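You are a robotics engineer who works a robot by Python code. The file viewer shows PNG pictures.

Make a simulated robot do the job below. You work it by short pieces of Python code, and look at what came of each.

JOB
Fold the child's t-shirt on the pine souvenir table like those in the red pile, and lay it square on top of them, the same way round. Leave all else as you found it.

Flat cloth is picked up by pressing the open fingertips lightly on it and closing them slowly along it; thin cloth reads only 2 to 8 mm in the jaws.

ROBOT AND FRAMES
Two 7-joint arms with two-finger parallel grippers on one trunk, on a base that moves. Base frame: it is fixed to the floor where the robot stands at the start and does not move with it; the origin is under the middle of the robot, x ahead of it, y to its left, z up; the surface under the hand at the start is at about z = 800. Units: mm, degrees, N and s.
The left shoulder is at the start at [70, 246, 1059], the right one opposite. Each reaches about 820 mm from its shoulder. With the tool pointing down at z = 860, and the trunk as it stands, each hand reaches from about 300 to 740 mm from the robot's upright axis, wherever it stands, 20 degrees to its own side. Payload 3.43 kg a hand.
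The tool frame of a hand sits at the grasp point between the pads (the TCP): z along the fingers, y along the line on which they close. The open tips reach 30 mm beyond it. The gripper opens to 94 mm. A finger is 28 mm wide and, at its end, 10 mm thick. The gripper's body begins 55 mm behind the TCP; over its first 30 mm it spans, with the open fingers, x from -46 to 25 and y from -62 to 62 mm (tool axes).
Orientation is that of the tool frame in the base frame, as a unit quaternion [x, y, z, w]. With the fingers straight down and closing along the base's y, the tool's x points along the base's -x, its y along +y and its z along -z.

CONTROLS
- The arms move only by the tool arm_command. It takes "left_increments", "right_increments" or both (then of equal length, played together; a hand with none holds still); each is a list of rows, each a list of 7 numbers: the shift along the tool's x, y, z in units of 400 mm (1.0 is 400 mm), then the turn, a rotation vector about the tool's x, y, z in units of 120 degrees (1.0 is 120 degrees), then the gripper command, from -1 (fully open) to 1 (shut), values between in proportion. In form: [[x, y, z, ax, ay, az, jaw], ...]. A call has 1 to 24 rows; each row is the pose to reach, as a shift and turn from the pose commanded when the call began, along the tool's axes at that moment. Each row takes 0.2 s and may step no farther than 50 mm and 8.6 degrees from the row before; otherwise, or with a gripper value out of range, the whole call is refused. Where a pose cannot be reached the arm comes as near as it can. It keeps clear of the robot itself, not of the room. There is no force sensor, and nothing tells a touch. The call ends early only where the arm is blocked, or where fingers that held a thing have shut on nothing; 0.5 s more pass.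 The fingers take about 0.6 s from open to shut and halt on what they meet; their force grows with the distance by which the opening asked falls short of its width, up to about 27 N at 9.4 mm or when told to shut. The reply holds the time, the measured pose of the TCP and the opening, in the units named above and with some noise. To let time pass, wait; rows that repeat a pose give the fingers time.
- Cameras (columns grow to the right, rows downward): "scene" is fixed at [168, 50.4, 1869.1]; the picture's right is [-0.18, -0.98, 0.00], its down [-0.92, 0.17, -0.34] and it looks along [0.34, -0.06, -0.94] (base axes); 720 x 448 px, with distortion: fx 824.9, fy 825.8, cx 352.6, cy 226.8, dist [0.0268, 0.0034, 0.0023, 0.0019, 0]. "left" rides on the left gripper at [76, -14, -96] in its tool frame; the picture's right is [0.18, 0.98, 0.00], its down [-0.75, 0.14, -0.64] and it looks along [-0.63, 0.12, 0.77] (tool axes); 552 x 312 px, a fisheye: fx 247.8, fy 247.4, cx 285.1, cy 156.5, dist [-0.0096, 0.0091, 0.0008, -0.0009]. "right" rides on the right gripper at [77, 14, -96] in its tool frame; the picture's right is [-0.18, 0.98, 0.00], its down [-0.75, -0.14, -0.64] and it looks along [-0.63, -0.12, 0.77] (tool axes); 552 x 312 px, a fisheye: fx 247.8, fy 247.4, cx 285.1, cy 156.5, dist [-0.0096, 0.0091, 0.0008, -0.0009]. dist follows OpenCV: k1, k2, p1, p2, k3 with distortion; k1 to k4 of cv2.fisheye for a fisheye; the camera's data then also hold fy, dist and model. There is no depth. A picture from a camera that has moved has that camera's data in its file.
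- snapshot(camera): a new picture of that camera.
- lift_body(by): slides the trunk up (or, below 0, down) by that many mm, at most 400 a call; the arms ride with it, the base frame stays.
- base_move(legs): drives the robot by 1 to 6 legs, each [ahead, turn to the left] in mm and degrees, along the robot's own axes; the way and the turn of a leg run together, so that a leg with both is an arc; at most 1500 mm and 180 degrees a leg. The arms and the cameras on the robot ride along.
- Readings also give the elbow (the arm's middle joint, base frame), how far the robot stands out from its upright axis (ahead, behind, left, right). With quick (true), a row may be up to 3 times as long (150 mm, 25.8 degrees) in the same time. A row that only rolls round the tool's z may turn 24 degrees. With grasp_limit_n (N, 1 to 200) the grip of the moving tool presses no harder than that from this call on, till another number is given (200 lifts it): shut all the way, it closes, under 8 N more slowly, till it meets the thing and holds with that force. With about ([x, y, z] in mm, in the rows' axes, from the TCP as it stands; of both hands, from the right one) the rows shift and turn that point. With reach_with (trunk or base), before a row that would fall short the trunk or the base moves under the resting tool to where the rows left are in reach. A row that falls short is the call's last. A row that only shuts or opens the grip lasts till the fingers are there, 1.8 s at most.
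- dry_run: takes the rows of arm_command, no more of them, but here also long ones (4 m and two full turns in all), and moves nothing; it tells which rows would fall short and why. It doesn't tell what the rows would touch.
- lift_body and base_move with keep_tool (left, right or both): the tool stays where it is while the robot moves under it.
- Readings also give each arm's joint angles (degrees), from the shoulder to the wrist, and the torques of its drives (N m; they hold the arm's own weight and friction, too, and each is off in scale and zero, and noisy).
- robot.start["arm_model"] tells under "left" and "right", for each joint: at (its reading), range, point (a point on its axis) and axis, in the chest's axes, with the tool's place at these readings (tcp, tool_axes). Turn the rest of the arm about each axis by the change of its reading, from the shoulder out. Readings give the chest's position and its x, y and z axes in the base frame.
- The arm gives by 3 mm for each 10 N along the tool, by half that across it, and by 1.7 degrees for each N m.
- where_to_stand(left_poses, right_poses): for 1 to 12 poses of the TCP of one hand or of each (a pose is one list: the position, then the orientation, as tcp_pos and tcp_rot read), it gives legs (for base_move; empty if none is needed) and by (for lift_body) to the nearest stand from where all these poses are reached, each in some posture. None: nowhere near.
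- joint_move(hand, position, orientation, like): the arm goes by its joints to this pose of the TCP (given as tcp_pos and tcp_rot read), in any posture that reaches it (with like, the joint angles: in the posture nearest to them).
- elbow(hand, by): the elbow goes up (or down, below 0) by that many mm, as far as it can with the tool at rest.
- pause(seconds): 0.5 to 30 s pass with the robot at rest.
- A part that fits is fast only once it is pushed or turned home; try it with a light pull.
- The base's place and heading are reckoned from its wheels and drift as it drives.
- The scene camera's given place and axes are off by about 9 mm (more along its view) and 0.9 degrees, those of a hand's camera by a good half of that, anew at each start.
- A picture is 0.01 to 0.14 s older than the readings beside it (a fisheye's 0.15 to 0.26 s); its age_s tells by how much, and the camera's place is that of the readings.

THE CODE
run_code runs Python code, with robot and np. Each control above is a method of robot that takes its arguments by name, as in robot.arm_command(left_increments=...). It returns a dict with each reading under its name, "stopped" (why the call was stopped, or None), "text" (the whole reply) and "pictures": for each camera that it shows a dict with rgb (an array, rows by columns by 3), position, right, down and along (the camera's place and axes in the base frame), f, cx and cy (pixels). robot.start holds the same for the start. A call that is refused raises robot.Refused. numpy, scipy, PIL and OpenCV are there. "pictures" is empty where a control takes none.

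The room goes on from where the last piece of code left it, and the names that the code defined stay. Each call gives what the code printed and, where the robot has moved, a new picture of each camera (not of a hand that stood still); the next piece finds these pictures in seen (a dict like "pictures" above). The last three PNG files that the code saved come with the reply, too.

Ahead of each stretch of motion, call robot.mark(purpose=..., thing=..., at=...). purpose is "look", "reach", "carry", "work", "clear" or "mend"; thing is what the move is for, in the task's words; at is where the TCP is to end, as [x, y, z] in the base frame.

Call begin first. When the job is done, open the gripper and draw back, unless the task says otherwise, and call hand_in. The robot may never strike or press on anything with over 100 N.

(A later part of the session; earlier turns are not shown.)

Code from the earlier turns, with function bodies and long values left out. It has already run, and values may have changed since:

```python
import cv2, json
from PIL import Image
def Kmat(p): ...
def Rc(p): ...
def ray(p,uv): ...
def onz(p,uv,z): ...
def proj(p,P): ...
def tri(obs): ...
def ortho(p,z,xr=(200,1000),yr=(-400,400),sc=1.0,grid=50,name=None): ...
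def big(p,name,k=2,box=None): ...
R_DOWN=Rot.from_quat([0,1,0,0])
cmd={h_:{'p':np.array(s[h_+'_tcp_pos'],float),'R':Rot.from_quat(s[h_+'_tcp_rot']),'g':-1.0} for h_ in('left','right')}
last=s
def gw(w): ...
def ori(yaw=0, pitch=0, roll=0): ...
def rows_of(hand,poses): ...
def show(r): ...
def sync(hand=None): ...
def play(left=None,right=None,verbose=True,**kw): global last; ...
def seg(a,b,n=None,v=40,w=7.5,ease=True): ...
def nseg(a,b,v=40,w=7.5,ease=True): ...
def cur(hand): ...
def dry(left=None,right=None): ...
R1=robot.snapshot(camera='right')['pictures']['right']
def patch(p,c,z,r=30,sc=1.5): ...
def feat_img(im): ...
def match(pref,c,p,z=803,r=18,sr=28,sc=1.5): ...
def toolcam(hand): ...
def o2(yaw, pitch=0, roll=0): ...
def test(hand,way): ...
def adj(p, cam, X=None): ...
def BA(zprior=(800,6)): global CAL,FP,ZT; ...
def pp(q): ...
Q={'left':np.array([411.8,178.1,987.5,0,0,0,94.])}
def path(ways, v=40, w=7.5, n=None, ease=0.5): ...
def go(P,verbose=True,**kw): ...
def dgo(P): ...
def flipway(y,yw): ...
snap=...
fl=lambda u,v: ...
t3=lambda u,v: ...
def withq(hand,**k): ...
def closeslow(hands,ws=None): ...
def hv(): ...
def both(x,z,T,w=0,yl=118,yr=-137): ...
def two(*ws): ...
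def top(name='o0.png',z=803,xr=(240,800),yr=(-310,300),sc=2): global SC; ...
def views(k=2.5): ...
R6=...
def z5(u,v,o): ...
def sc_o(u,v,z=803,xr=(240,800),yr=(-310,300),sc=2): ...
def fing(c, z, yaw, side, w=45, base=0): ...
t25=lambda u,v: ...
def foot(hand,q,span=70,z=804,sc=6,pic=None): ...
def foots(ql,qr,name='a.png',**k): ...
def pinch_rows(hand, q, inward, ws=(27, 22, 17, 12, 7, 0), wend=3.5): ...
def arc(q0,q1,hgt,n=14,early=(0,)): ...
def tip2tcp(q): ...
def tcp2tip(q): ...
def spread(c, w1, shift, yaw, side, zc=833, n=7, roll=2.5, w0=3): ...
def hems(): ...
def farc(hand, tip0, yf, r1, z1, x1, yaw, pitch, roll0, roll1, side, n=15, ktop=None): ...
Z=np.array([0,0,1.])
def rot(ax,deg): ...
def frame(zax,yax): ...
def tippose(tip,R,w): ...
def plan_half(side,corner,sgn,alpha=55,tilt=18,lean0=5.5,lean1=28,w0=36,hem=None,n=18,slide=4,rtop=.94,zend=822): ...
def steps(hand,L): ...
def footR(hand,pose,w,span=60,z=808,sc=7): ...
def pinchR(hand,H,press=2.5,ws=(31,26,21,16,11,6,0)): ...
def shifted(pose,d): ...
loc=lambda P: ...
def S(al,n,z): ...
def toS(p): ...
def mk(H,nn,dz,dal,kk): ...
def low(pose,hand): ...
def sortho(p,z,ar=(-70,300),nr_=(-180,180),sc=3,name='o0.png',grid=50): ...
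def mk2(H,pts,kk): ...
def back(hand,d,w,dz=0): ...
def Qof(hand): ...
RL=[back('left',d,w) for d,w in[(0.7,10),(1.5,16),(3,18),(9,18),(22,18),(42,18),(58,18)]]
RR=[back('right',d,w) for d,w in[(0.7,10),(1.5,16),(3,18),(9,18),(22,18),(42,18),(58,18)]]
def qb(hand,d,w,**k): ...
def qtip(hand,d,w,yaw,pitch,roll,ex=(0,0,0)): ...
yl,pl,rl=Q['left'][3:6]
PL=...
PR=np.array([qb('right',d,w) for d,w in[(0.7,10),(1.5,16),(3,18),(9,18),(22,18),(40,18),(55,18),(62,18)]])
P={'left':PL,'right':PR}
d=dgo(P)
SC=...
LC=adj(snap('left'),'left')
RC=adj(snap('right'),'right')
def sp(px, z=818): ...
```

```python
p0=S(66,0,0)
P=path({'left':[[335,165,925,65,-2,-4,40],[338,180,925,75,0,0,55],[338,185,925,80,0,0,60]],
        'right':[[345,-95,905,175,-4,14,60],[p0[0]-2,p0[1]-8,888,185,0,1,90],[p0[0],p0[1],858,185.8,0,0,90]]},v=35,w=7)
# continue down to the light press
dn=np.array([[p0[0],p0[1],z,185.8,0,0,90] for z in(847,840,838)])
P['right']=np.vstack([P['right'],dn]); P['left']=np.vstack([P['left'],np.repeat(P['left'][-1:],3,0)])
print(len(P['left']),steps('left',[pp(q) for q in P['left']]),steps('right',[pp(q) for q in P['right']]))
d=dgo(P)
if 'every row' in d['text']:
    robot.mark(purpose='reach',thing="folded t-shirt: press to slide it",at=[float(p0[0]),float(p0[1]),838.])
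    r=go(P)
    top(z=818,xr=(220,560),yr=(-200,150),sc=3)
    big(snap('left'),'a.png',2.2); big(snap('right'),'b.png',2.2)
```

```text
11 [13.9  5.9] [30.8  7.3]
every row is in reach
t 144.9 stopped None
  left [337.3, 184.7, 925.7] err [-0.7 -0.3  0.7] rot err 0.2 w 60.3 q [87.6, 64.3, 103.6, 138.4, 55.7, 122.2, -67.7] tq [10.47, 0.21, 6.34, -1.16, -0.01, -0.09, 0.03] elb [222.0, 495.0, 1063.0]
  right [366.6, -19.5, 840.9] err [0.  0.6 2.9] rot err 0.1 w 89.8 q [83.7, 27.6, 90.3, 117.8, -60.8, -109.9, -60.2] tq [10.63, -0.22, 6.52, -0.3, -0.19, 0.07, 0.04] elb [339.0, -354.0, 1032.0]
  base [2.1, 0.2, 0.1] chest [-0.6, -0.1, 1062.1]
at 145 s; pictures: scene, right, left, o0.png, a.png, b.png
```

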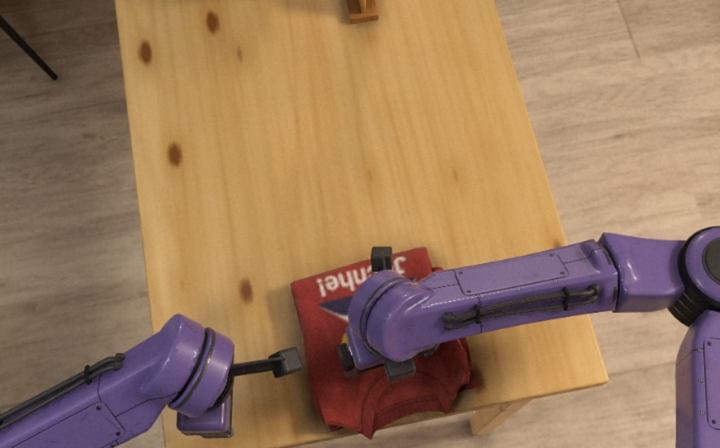

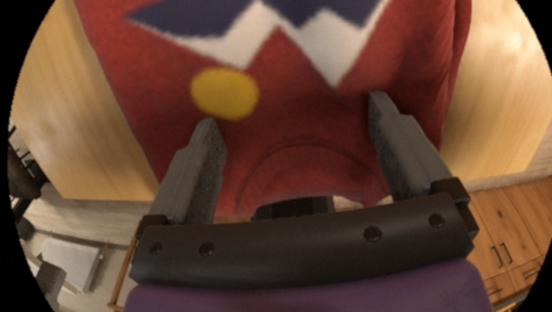

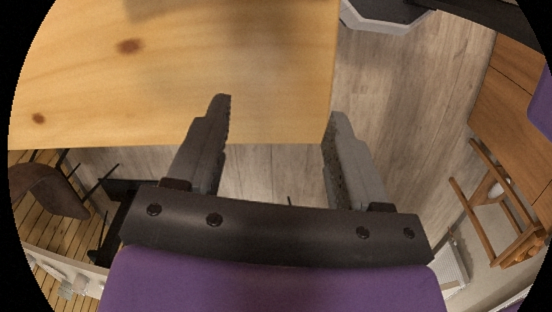

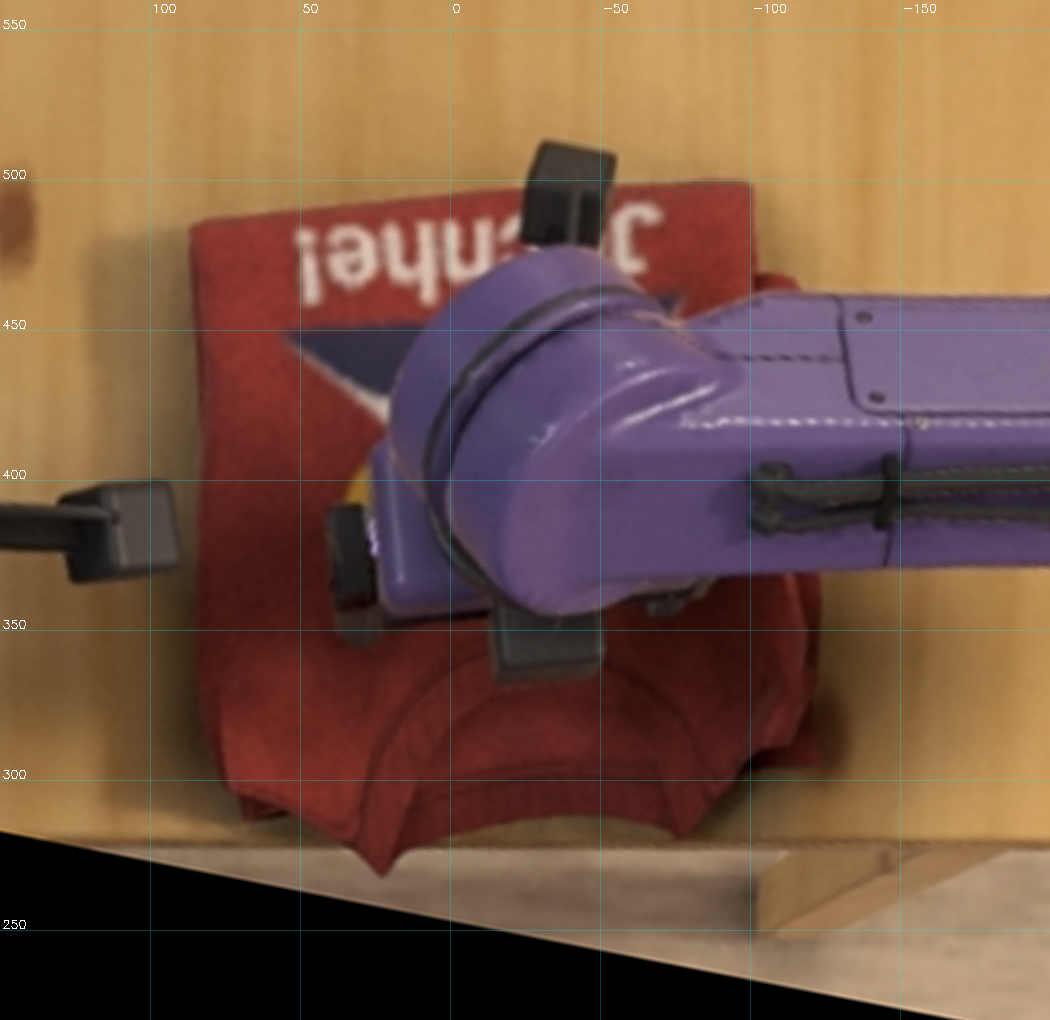

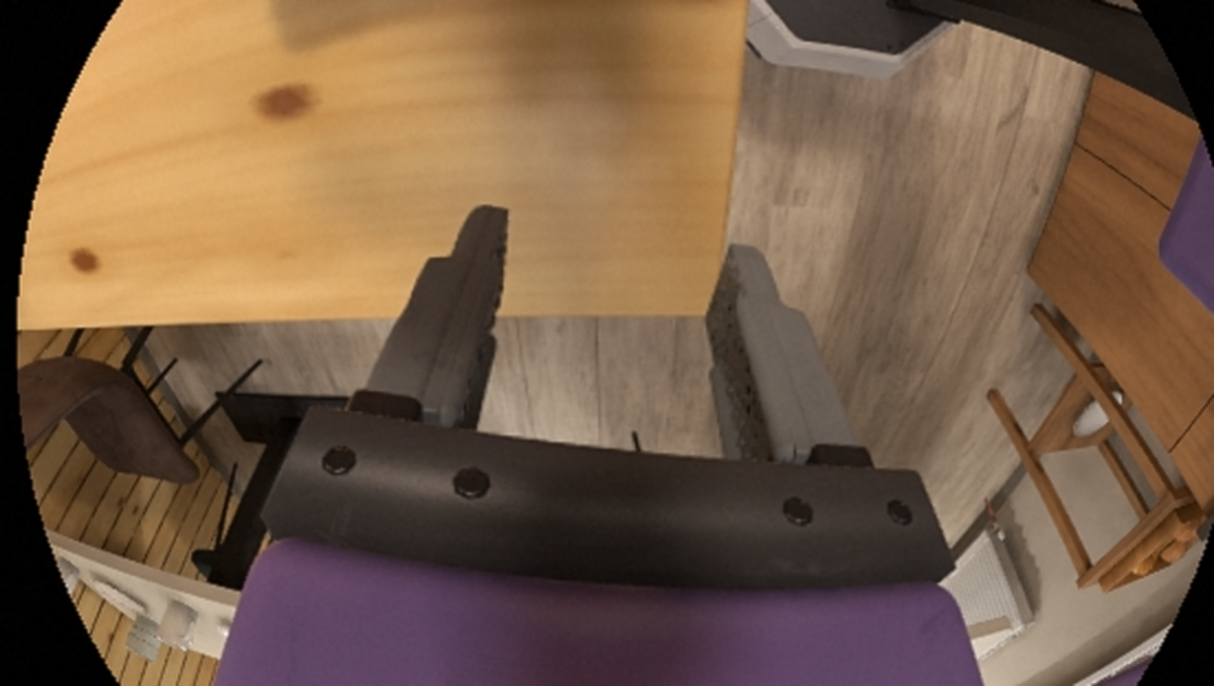

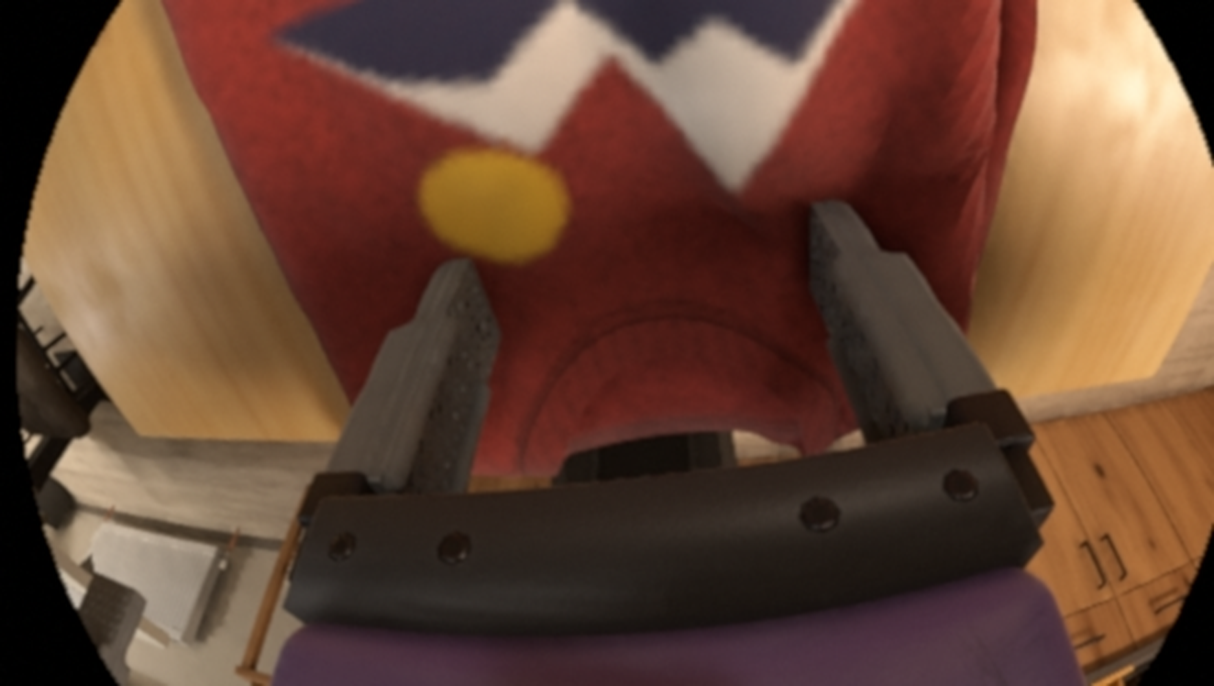

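```python
print(Q['right'],cmd['right']['p'])
P=path({'right':[[320,-22,838,180,0,0,90]]},n=7)
d=dgo(P)
if 'every row' in d['text']:
    robot.mark(purpose='work',thing="folded t-shirt: slide its collar end over the table edge",at=[320.,-22.,838.])
    r=go(P)
    top(z=815,xr=(200,540),yr=(-200,150),sc=3)
    big(snap('right'),'b.png',2.2)
```

```text
[366.58868266 -20.14305047 838.         185.8          0.
   0.          90.        ] [366.58868266 -20.14305047 838.        ]
every row is in reach
t 146.8 stopped None
  left [337.7, 184.8, 925.2] err [-0.3 -0.2  0.2] rot err 0.3 w 60.3 q [87.7, 64.3, 103.7, 138.4, 55.8, 122.3, -67.8] tq [9.38, 0.29, 6.31, -1.21, -0.06, -0.17, 0.05] elb [222.0, 495.0, 1062.0]
  right [321.7, -21.7, 840.7] err [1.7 0.3 2.7] rot err 0.4 w 89.8 q [84.8, 28.4, 88.6, 126.2, -61.4, -108.6, -47.2] tq [9.33, -1.38, 5.79, 0.32, 0.39, 0.13, 0.07] elb [338.0, -358.0, 1036.0]
  base [2.1, 0.2, 0.1] chest [0.0, 0.1, 1060.9]
at 147 s; pictures: scene, right, o0.png, b.png
```

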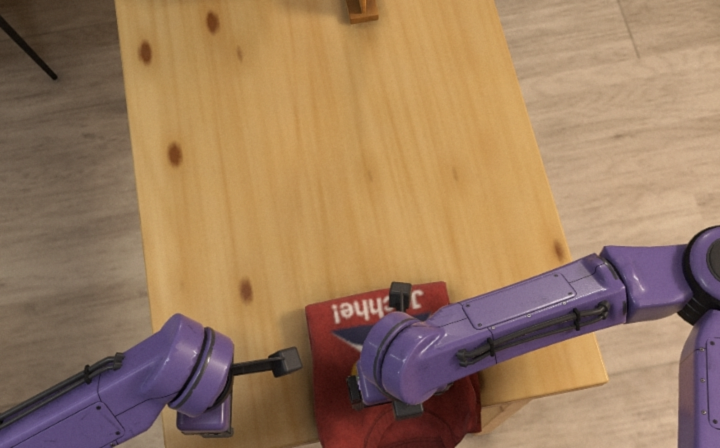

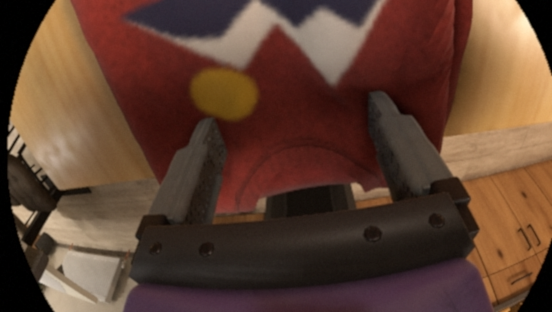

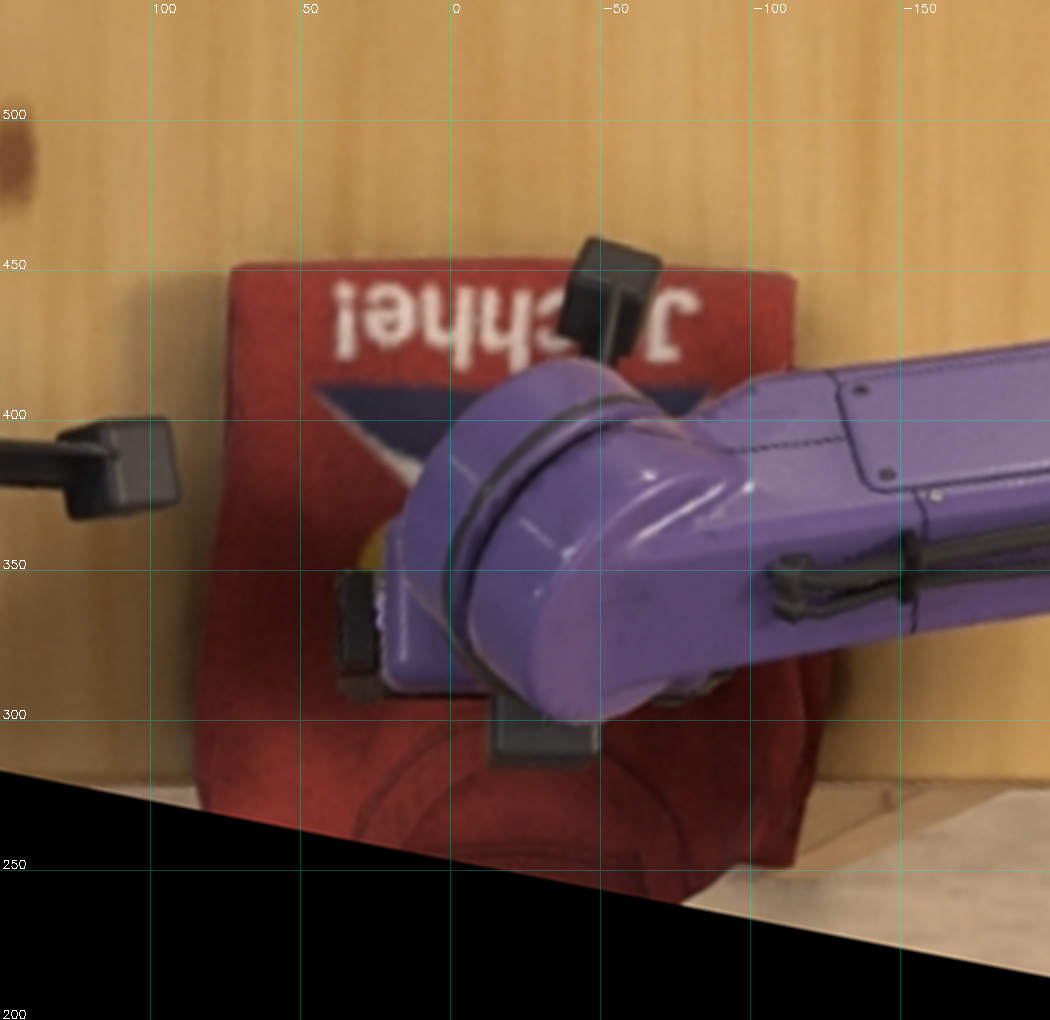

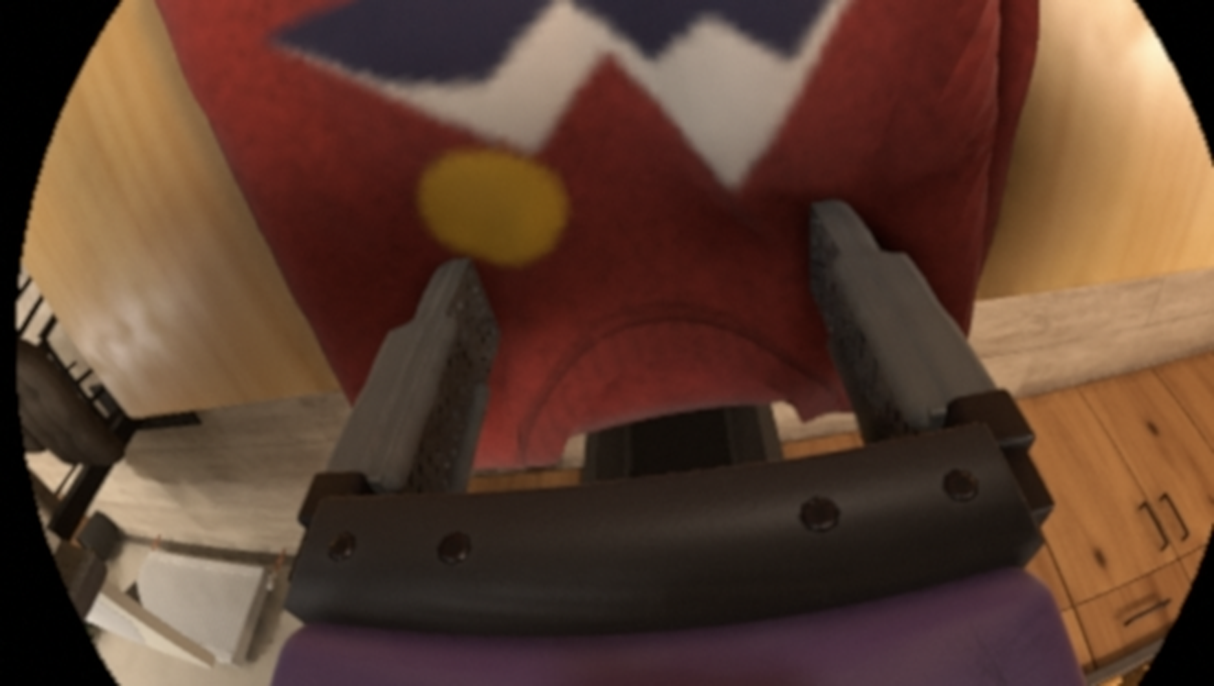

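```python
LC2=adj(snap('left'),'left'); RC2=adj(snap('right'),'right')
def floor(p,name,xr=(-1600,2200),yr=(-2200,1200),sc=0.3,z=0):
    xs=np.arange(xr[1],xr[0],-1/sc); ys=np.arange(yr[1],yr[0],-1/sc)
    X,Y=np.meshgrid(xs,ys,indexing='ij'); P=np.stack([X.ravel(),Y.ravel(),np.full(X.size,z)],1)
    uv=proj(p,P).reshape(X.shape+(2,)).astype(np.float32)
    c=(P-np.array(p['position']))@np.array(p['along']); dd=np.linalg.norm(P-np.array(p['position']),axis=1)
    im=cv2.remap(p['rgb'],uv[...,0],uv[...,1],cv2.INTER_CUBIC).copy(); im[(c/dd<0.3).reshape(X.shape)]=0
    ov=im.copy()
    for x in range(int(np.ceil(xr[0]/200))*200,xr[1],200):
        r=int(round((xr[1]-x)*sc)); cv2.line(ov,(0,r),(im.shape[1],r),(0,255,255),1)
        for I in(im,ov): cv2.putText(I,str(x),(2,r-2),0,0.4,(255,255,255),1)
    for y in range(int(np.ceil(yr[0]/200))*200,yr[1],200):
        c=int(round((yr[1]-y)*sc)); cv2.line(ov,(c,0),(c,im.shape[0]),(0,255,255),1)
        for I in(im,ov): cv2.putText(I,str(y),(c+2,14),0,0.4,(255,255,255),1)
    im=cv2.addWeighted(im,0.75,ov,0.25,0); Image.fromarray(im).save(name)
floor(LC2,'f1.png'); floor(RC,'f2.png'); floor(RC2,'f3.png')
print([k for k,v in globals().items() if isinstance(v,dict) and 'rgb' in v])
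print(last['text'])
```

```text
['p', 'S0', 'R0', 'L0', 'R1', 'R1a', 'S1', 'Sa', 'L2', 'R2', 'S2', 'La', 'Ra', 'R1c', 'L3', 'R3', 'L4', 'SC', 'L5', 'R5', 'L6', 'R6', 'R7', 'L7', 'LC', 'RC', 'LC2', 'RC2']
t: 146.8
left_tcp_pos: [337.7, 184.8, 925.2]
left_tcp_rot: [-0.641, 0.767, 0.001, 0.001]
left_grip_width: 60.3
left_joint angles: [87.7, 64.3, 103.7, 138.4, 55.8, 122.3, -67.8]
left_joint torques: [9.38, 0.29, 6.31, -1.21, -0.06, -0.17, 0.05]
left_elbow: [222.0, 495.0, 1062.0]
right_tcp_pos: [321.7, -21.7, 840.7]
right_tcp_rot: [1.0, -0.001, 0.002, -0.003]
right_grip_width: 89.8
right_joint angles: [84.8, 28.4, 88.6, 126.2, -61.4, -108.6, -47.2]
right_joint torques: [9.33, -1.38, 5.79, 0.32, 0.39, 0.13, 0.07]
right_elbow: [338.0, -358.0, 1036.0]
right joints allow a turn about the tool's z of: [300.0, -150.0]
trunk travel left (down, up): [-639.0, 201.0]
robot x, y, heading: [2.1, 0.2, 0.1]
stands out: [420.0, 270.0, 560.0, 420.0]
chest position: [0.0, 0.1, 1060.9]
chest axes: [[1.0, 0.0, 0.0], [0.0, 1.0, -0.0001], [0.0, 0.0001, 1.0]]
at 147 s; pictures: f1.png, f2.png, f3.png
```

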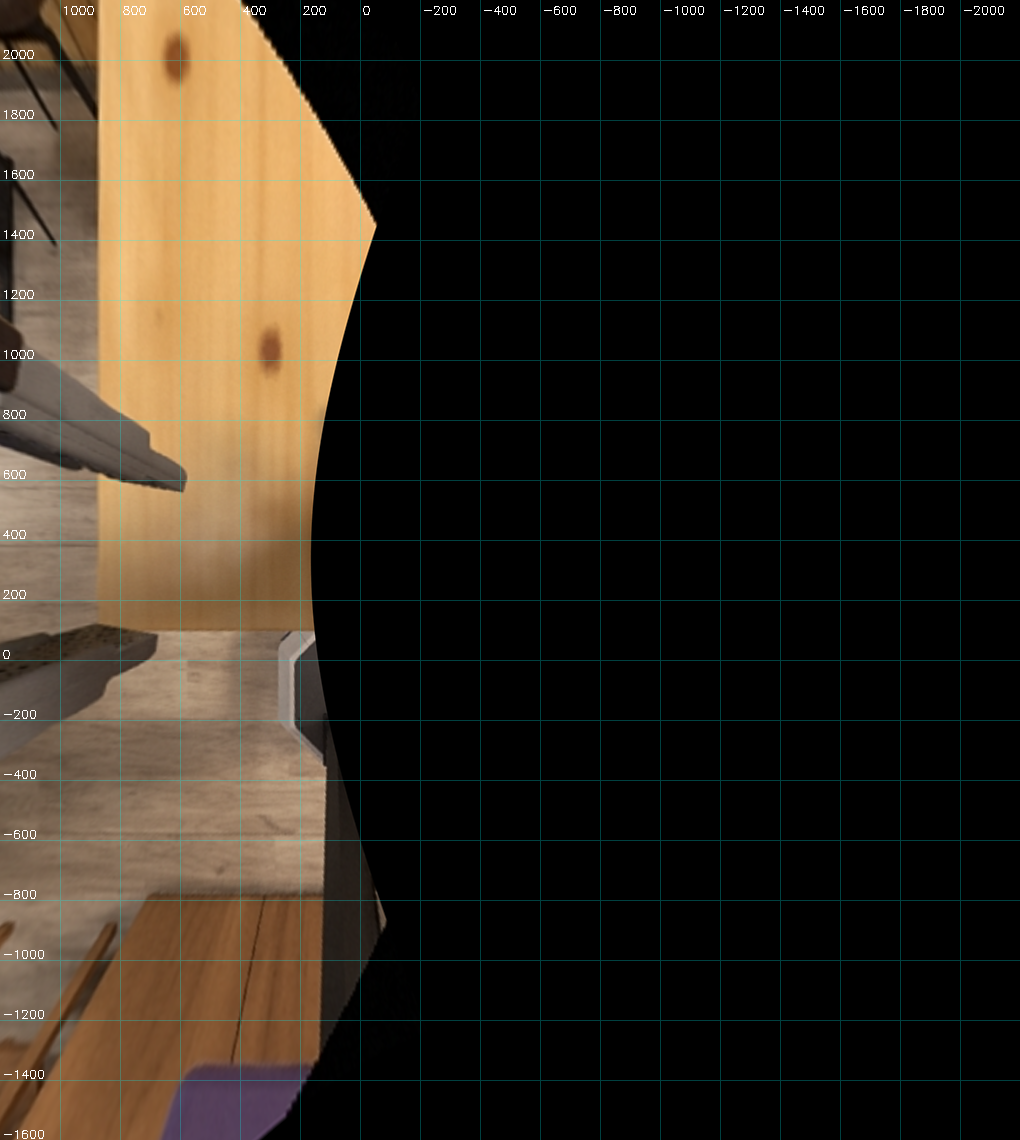

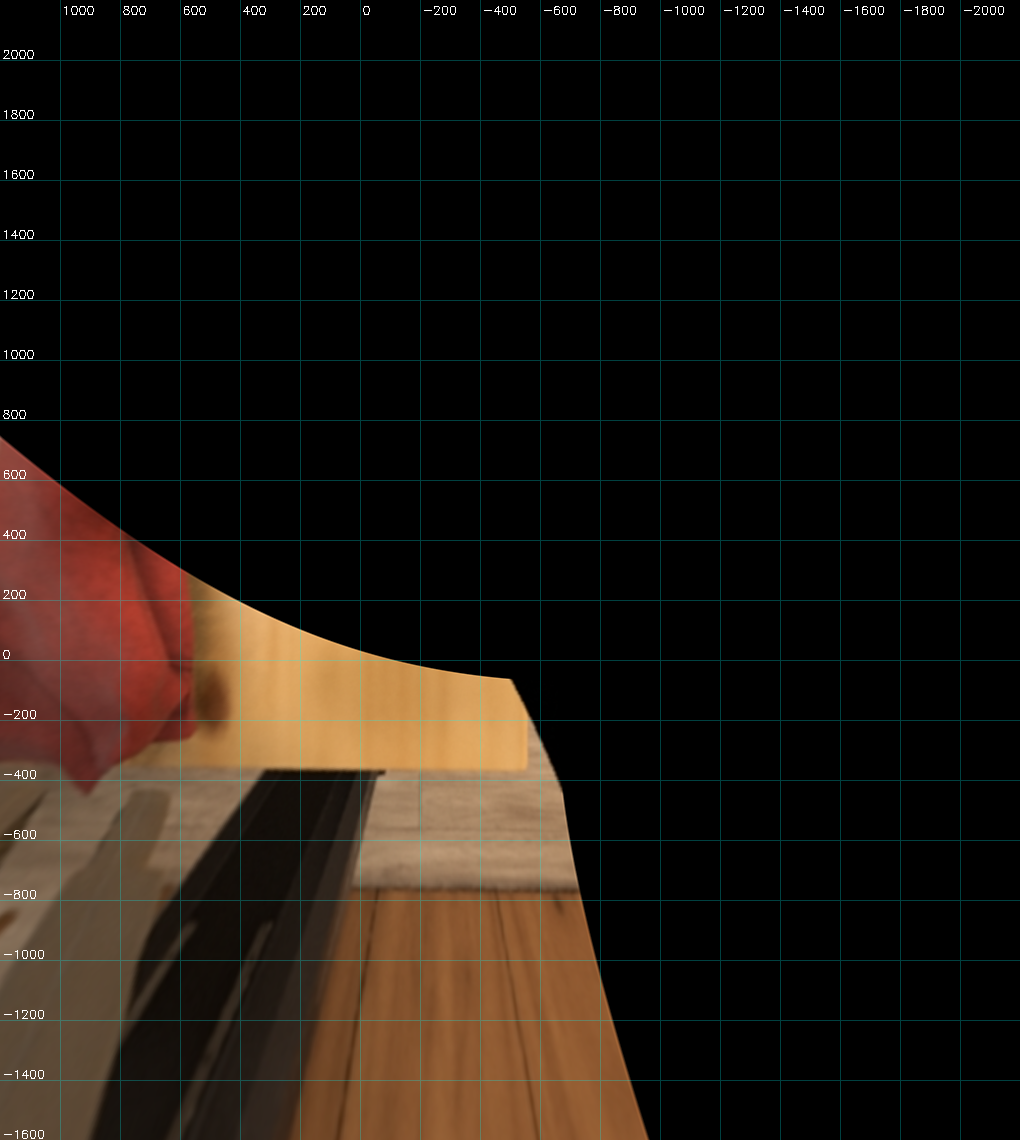

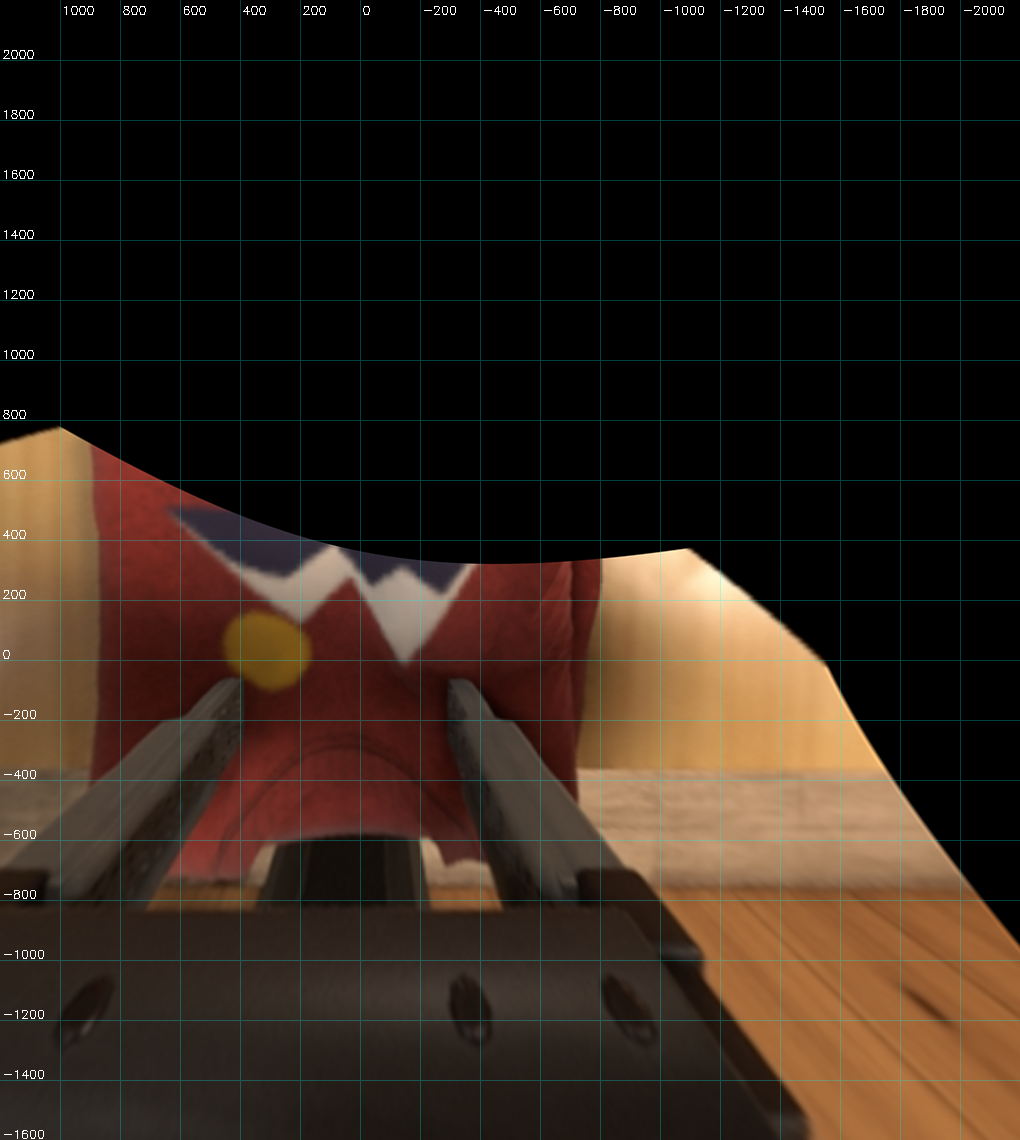

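```python
names=['R0','L0','R1','L2','R2','L3','R3','L4','L5','R5','L6','R6','R7','L7']
ims=[]
for n_ in names:
    p_=globals()[n_]; im=p_['rgb'].copy(); im=cv2.resize(im,(414,234)); cv2.putText(im,n_,(5,20),0,0.7,(0,255,0),2); ims.append(im)
    print(n_,np.round(p_['position']),np.round(p_['along'],2))
while len(ims)%3: ims.append(np.zeros_like(ims[0]))
Image.fromarray(np.vstack([np.hstack(ims[i:i+3]) for i in range(0,len(ims),3)])).save('m.png')
```

```text
R0 [ 262. -104. 1064.] [ 0.63 -0.12 -0.77]
L0 [ 335.  164. 1084.] [ 0.63  0.12 -0.77]
R1 [ 359.  -97. 1155.] [ 0.98  0.05 -0.18]
L2 [ 785.  160. 1135.] [ 0.5  -0.09 -0.86]
R2 [ 668. -129.  915.] [ 0.99 -0.12 -0.1 ]
L3 [785. 137. 959.] [ 0.09 -0.12 -0.99]
R3 [ 677. -126.  852.] [ 0.99 -0.12 -0.1 ]
L4 [ 522.  133. 1172.] [ 0.04 -0.12 -0.99]
L5 [ 420.  132. 1021.] [-0.63 -0.12 -0.77]
R5 [ 268. -122. 1022.] [ 0.63 -0.11 -0.76]
L6 [666. 205. 990.] [-0.63 -0.13 -0.77]
R6 [ 529. -203.  992.] [ 0.63 -0.12 -0.77]
R7 [245.  -6. 971.] [ 0.64 -0.09 -0.76]
L7 [412.  67. 980.] [-0.62 -0.19 -0.76]
at 147 s; pictures: m.png
```

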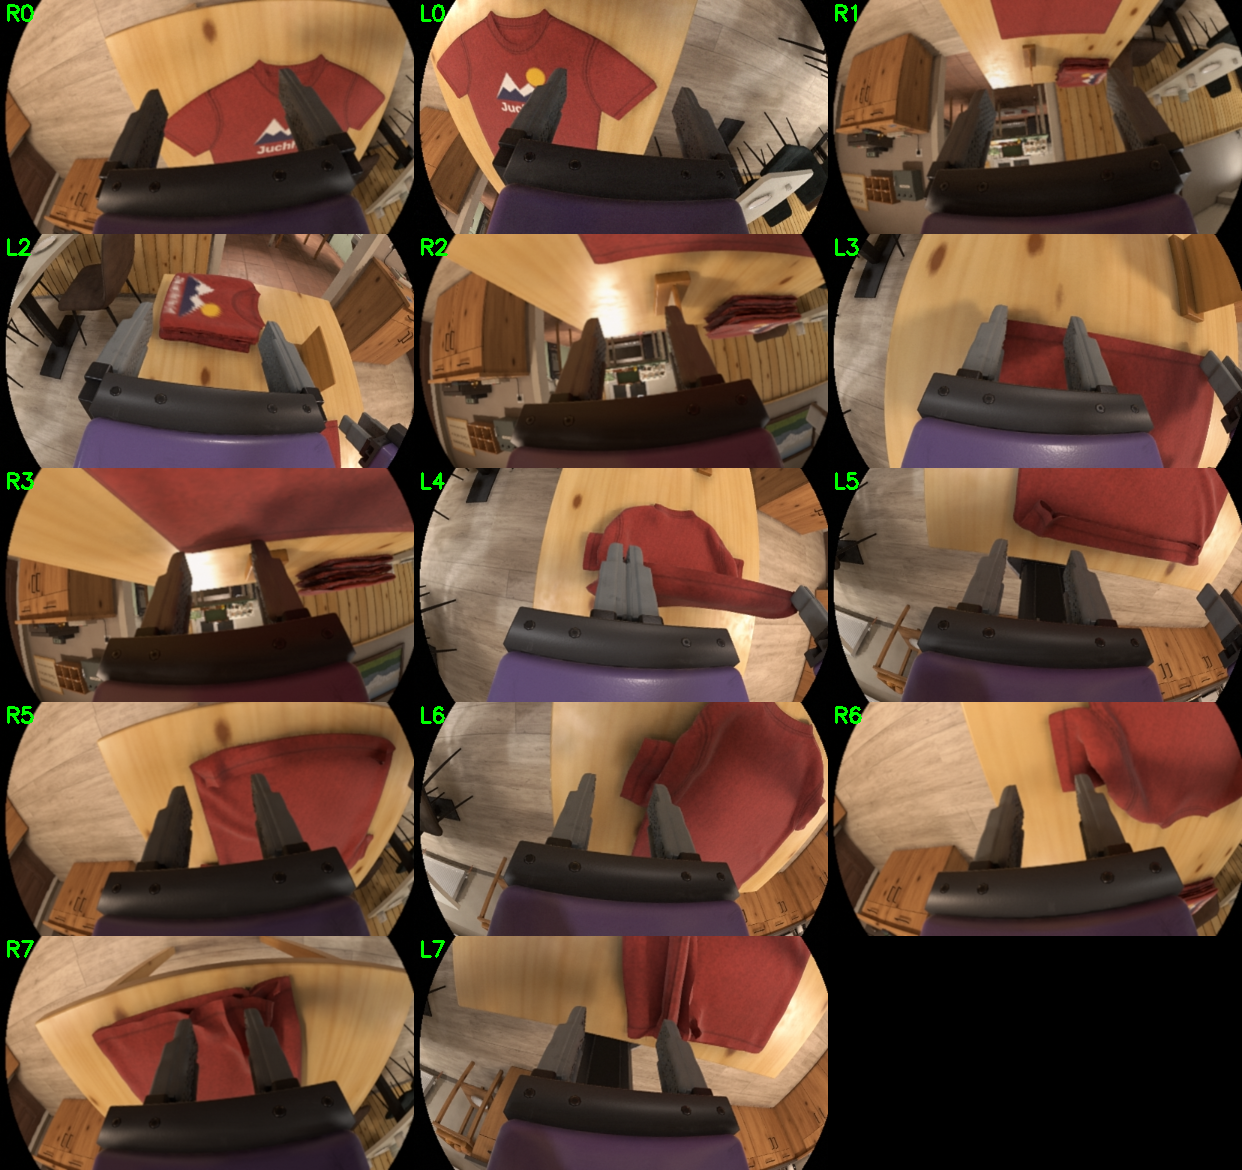

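```python
kw=dict(xr=(-1000,2400),yr=(-2800,400),sc=0.3)
floor(adj(R1,'right'),'f1.png',**kw); floor(R6,'f2.png',**kw)
Image.fromarray(R1['rgb'][::-1,::-1]).resize((1656,936),Image.LANCZOS).save('f3.png')
```

```text
at 147 s; pictures: f1.png, f2.png, f3.png
```

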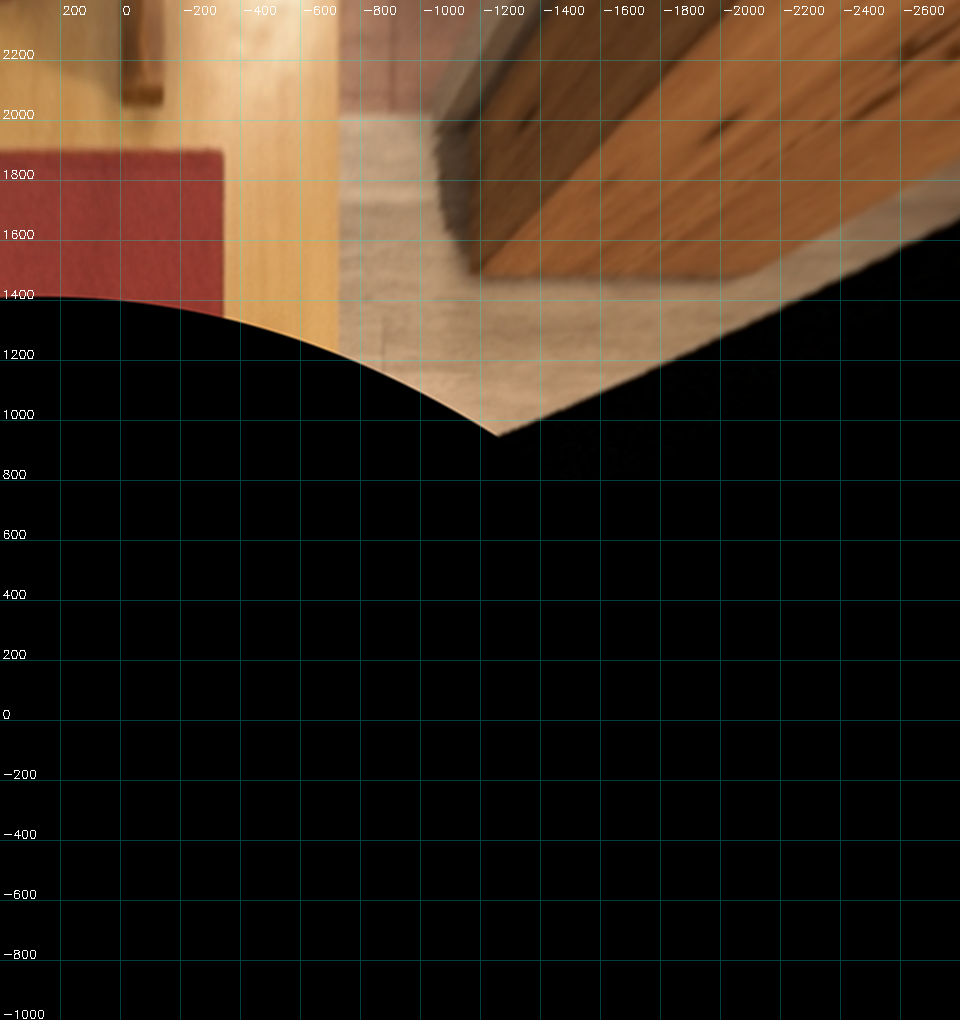

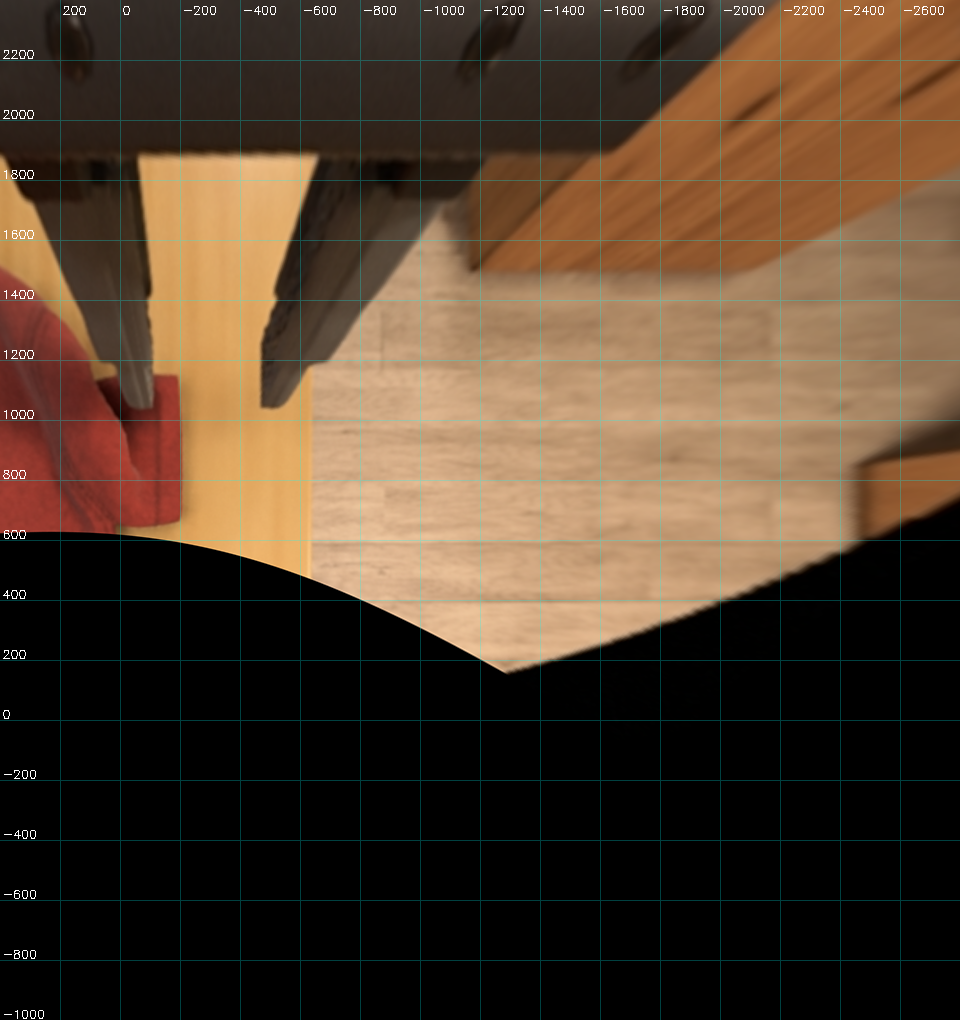

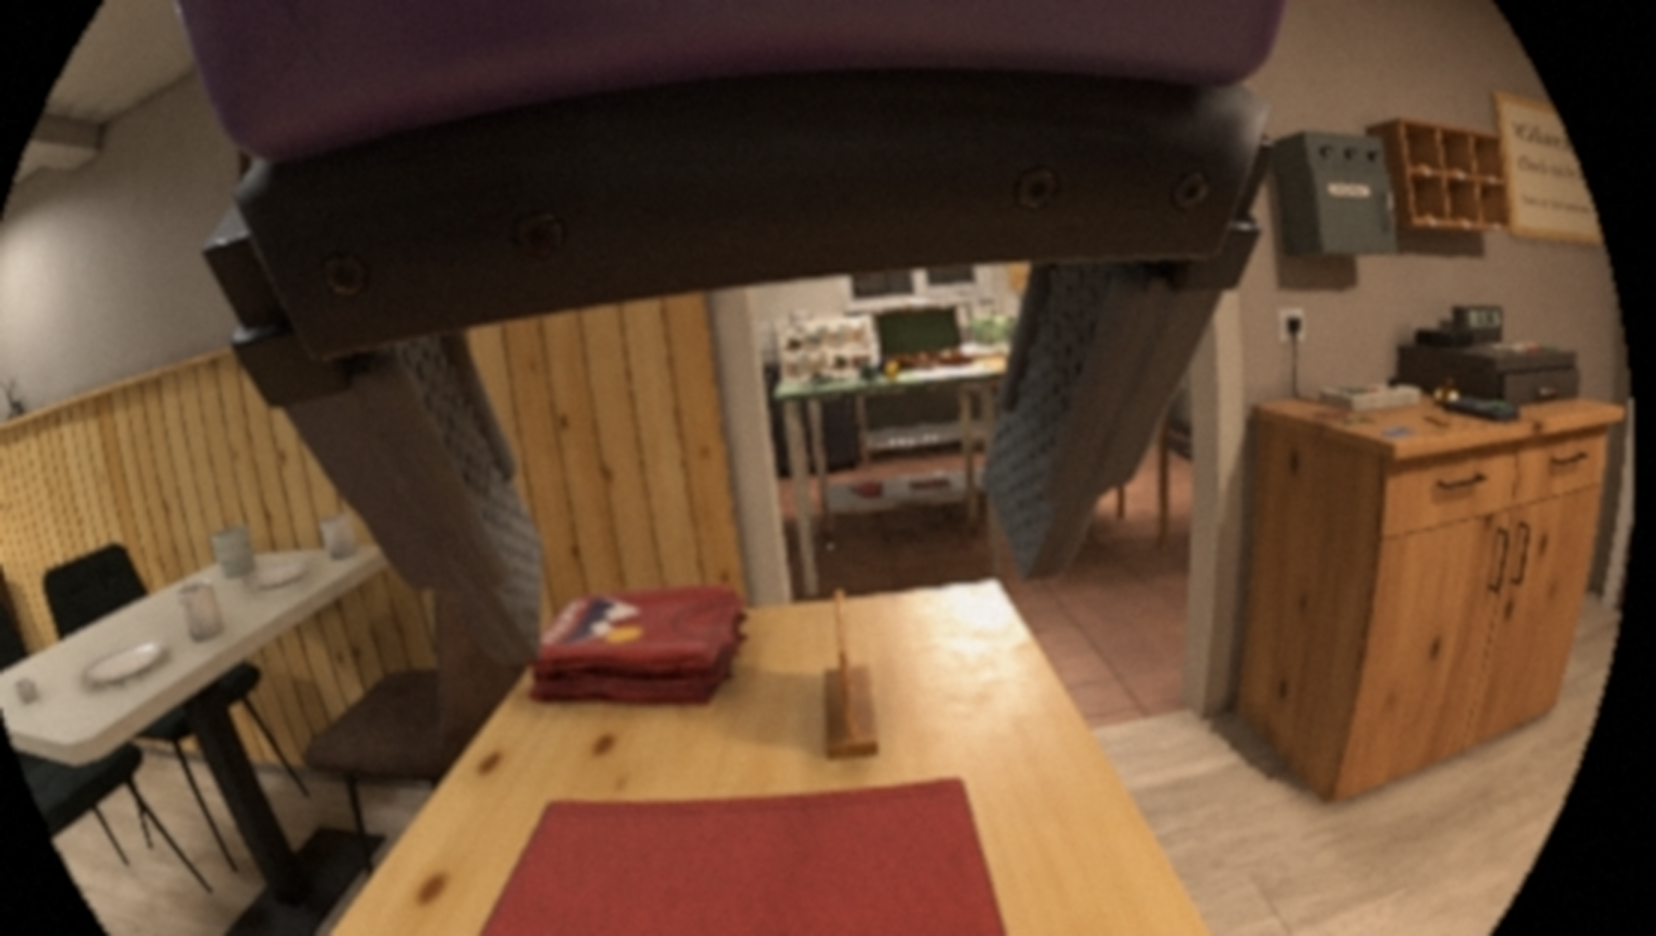

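```python
BK=230
gl=tip2tcp([277+BK,54,807,90,80,-12,80]); gr=tip2tcp([277+BK,-96,807,90,80,12,80])
print(gl,gr)
pl_=tip2tcp([215+BK,60,815,90,78,-12,80]); pr_=tip2tcp([215+BK,-102,815,90,78,12,80])
P=path({'left':[[345,130,915,90,5,-4,70],[390,95,870,90,45,-10,80],pl_,gl],'right':[[335,-95,905,135,5,4,80],[390,-110,870,100,45,10,80],pr_,gr]},n=20)
d=dgo(P)
print(robot.where_to_stand(left_poses=[[*gl[:3],*o2(*gl[3:6]).as_quat()]],right_poses=[[*gr[:3],*o2(*gr[3:6]).as_quat()]])['text'])
```

```text
[478.10137978  60.23735072 812.09560645  90.          80.
 -12.          80.        ] [ 478.10137978 -102.23735072  812.09560645   90.           80.
   12.           80.        ]
left hand would fall short: row 11, 12, 13, 14, 15, 16, 17, 18, 19 (row 11: joint 4 at its end (1 is at the shoulder); short by 9.0 mm and 7.0 degrees; another posture of the arm reaches the last pose; with reach_with the robot looks for a place from which the rows are in reach)
right hand would fall short: row 11, 12, 13, 14, 15, 16, 17, 18, 19, 20 (row 11: joint 4 at its end (1 is at the shoulder); short by 9.0 mm and 8.0 degrees; another posture of the arm reaches the last pose; with reach_with the robot looks for a place from which the rows are in reach)
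legs: []
by: 0.0
at 147 s; pictures: scene
```

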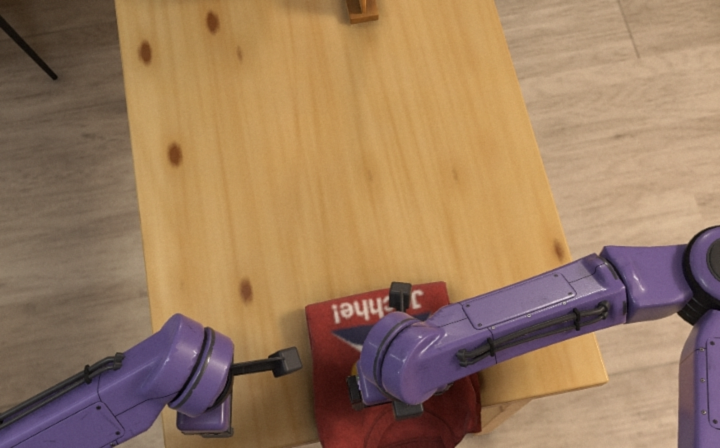

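```python
BK=260
gl=tip2tcp([277+BK,54,807,90,80,-12,80]); gr=tip2tcp([277+BK,-96,807,90,80,12,80])
pl_=tip2tcp([218+BK,64,815,90,78,-12,80]); pr_=tip2tcp([218+BK,-106,815,90,78,12,80])
P=path({'left':[[352,130,915,90,5,-4,70],[438,85,870,90,35,-10,80],[447,74,832,90,60,-12,80],pl_,gl],'right':[[350,-100,905,135,5,4,80],[438,-112,870,105,35,10,80],[447,-112,832,93,60,12,80],pr_,gr]},n=24)
d=dgo(P)
```

```text
every row is in reach
at 147 s; pictures: scene
```

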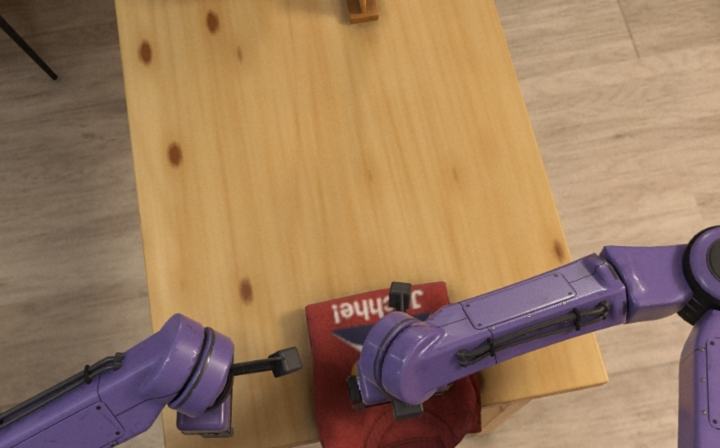

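```python
P=path({'left':[[340,180,925,81,1,0,62],[385,120,905,90,15,-6,80]],'right':[[321,-23,868,179,0,0,90],[385,-108,905,130,15,6,80]]},v=30,w=7.5)
print(len(P['left']),steps('right',[pp(q) for q in P['right']]))
d=dgo(P)
if 'every row' in d['text']:
    robot.mark(purpose='clear',thing="folded t-shirt",at=[385.,-108.,905.])
    r=go(P)
    SCa=adj(snap('scene'),'scene'); LCa=adj(snap('left'),'left'); RCa=adj(snap('right'),'right')
    robot.mark(purpose='reach',thing="folded t-shirt: back off to grip its overhanging end",at=[385.-BK,-108.,905.])
    r=robot.base_move(legs=[[-BK,0]]); last=r; print(r['text'])
    ortho(SCa,812,(200,540),(-200,150),3,name='o0.png')
```

```text
9 [28.3  7.4]
every row is in reach
t 150.0 stopped None
  left [385.2, 119.6, 904.9] err [ 0.2 -0.4 -0.1] rot err 0.3 w 80.6 q [82.1, 53.8, 103.5, 136.5, 42.7, 109.9, -44.9] tq [11.0, 0.38, 6.91, -0.17, -0.19, -0.3, -0.01] elb [263.0, 463.0, 1039.0]
  right [384.8, -108.3, 905.3] err [-0.2 -0.3  0.3] rot err 0.1 w 80.8 q [95.2, 52.4, 91.0, 135.9, -67.4, -100.5, -15.4] tq [10.51, -1.1, 7.59, -2.23, -0.44, 0.11, 0.06] elb [269.0, -458.0, 1077.0]
  base [2.1, 0.2, 0.1] chest [0.1, 0.0, 1058.7]
t: 152.2
left_tcp_pos: [122.3, 117.7, 905.8]
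left_tcp_rot: [-0.696, 0.704, -0.128, 0.056]
left_grip_width: 80.6
left_joint angles: [82.1, 53.9, 103.5, 136.8, 42.5, 109.8, -44.7]
left_joint torques: [11.38, 0.51, 7.13, -0.09, -0.2, -0.33, 0.07]
left_elbow: [1.0, 461.0, 1039.0]
right_tcp_pos: [122.9, -110.3, 905.5]
right_tcp_rot: [0.9, -0.412, 0.096, -0.103]
right_grip_width: 80.8
right_joint angles: [95.2, 52.4, 91.0, 135.9, -67.4, -100.5, -15.4]
right_joint torques: [10.77, -0.9, 7.86, -1.76, -0.44, 0.07, 0.1]
right_elbow: [9.0, -460.0, 1077.0]
trunk travel left (down, up): [-639.0, 201.0]
robot x, y, heading: [-259.9, -3.7, 0.4]
stands out: [440.0, 270.0, 530.0, 520.0]
chest position: [-262.3, -2.8, 1058.8]
chest axes: [[1.0, 0.0019, 0.0009], [-0.0019, 1.0, 0.0], [-0.0009, 0.0, 1.0]]
at 152 s; pictures: scene, right, left, o0.png
```

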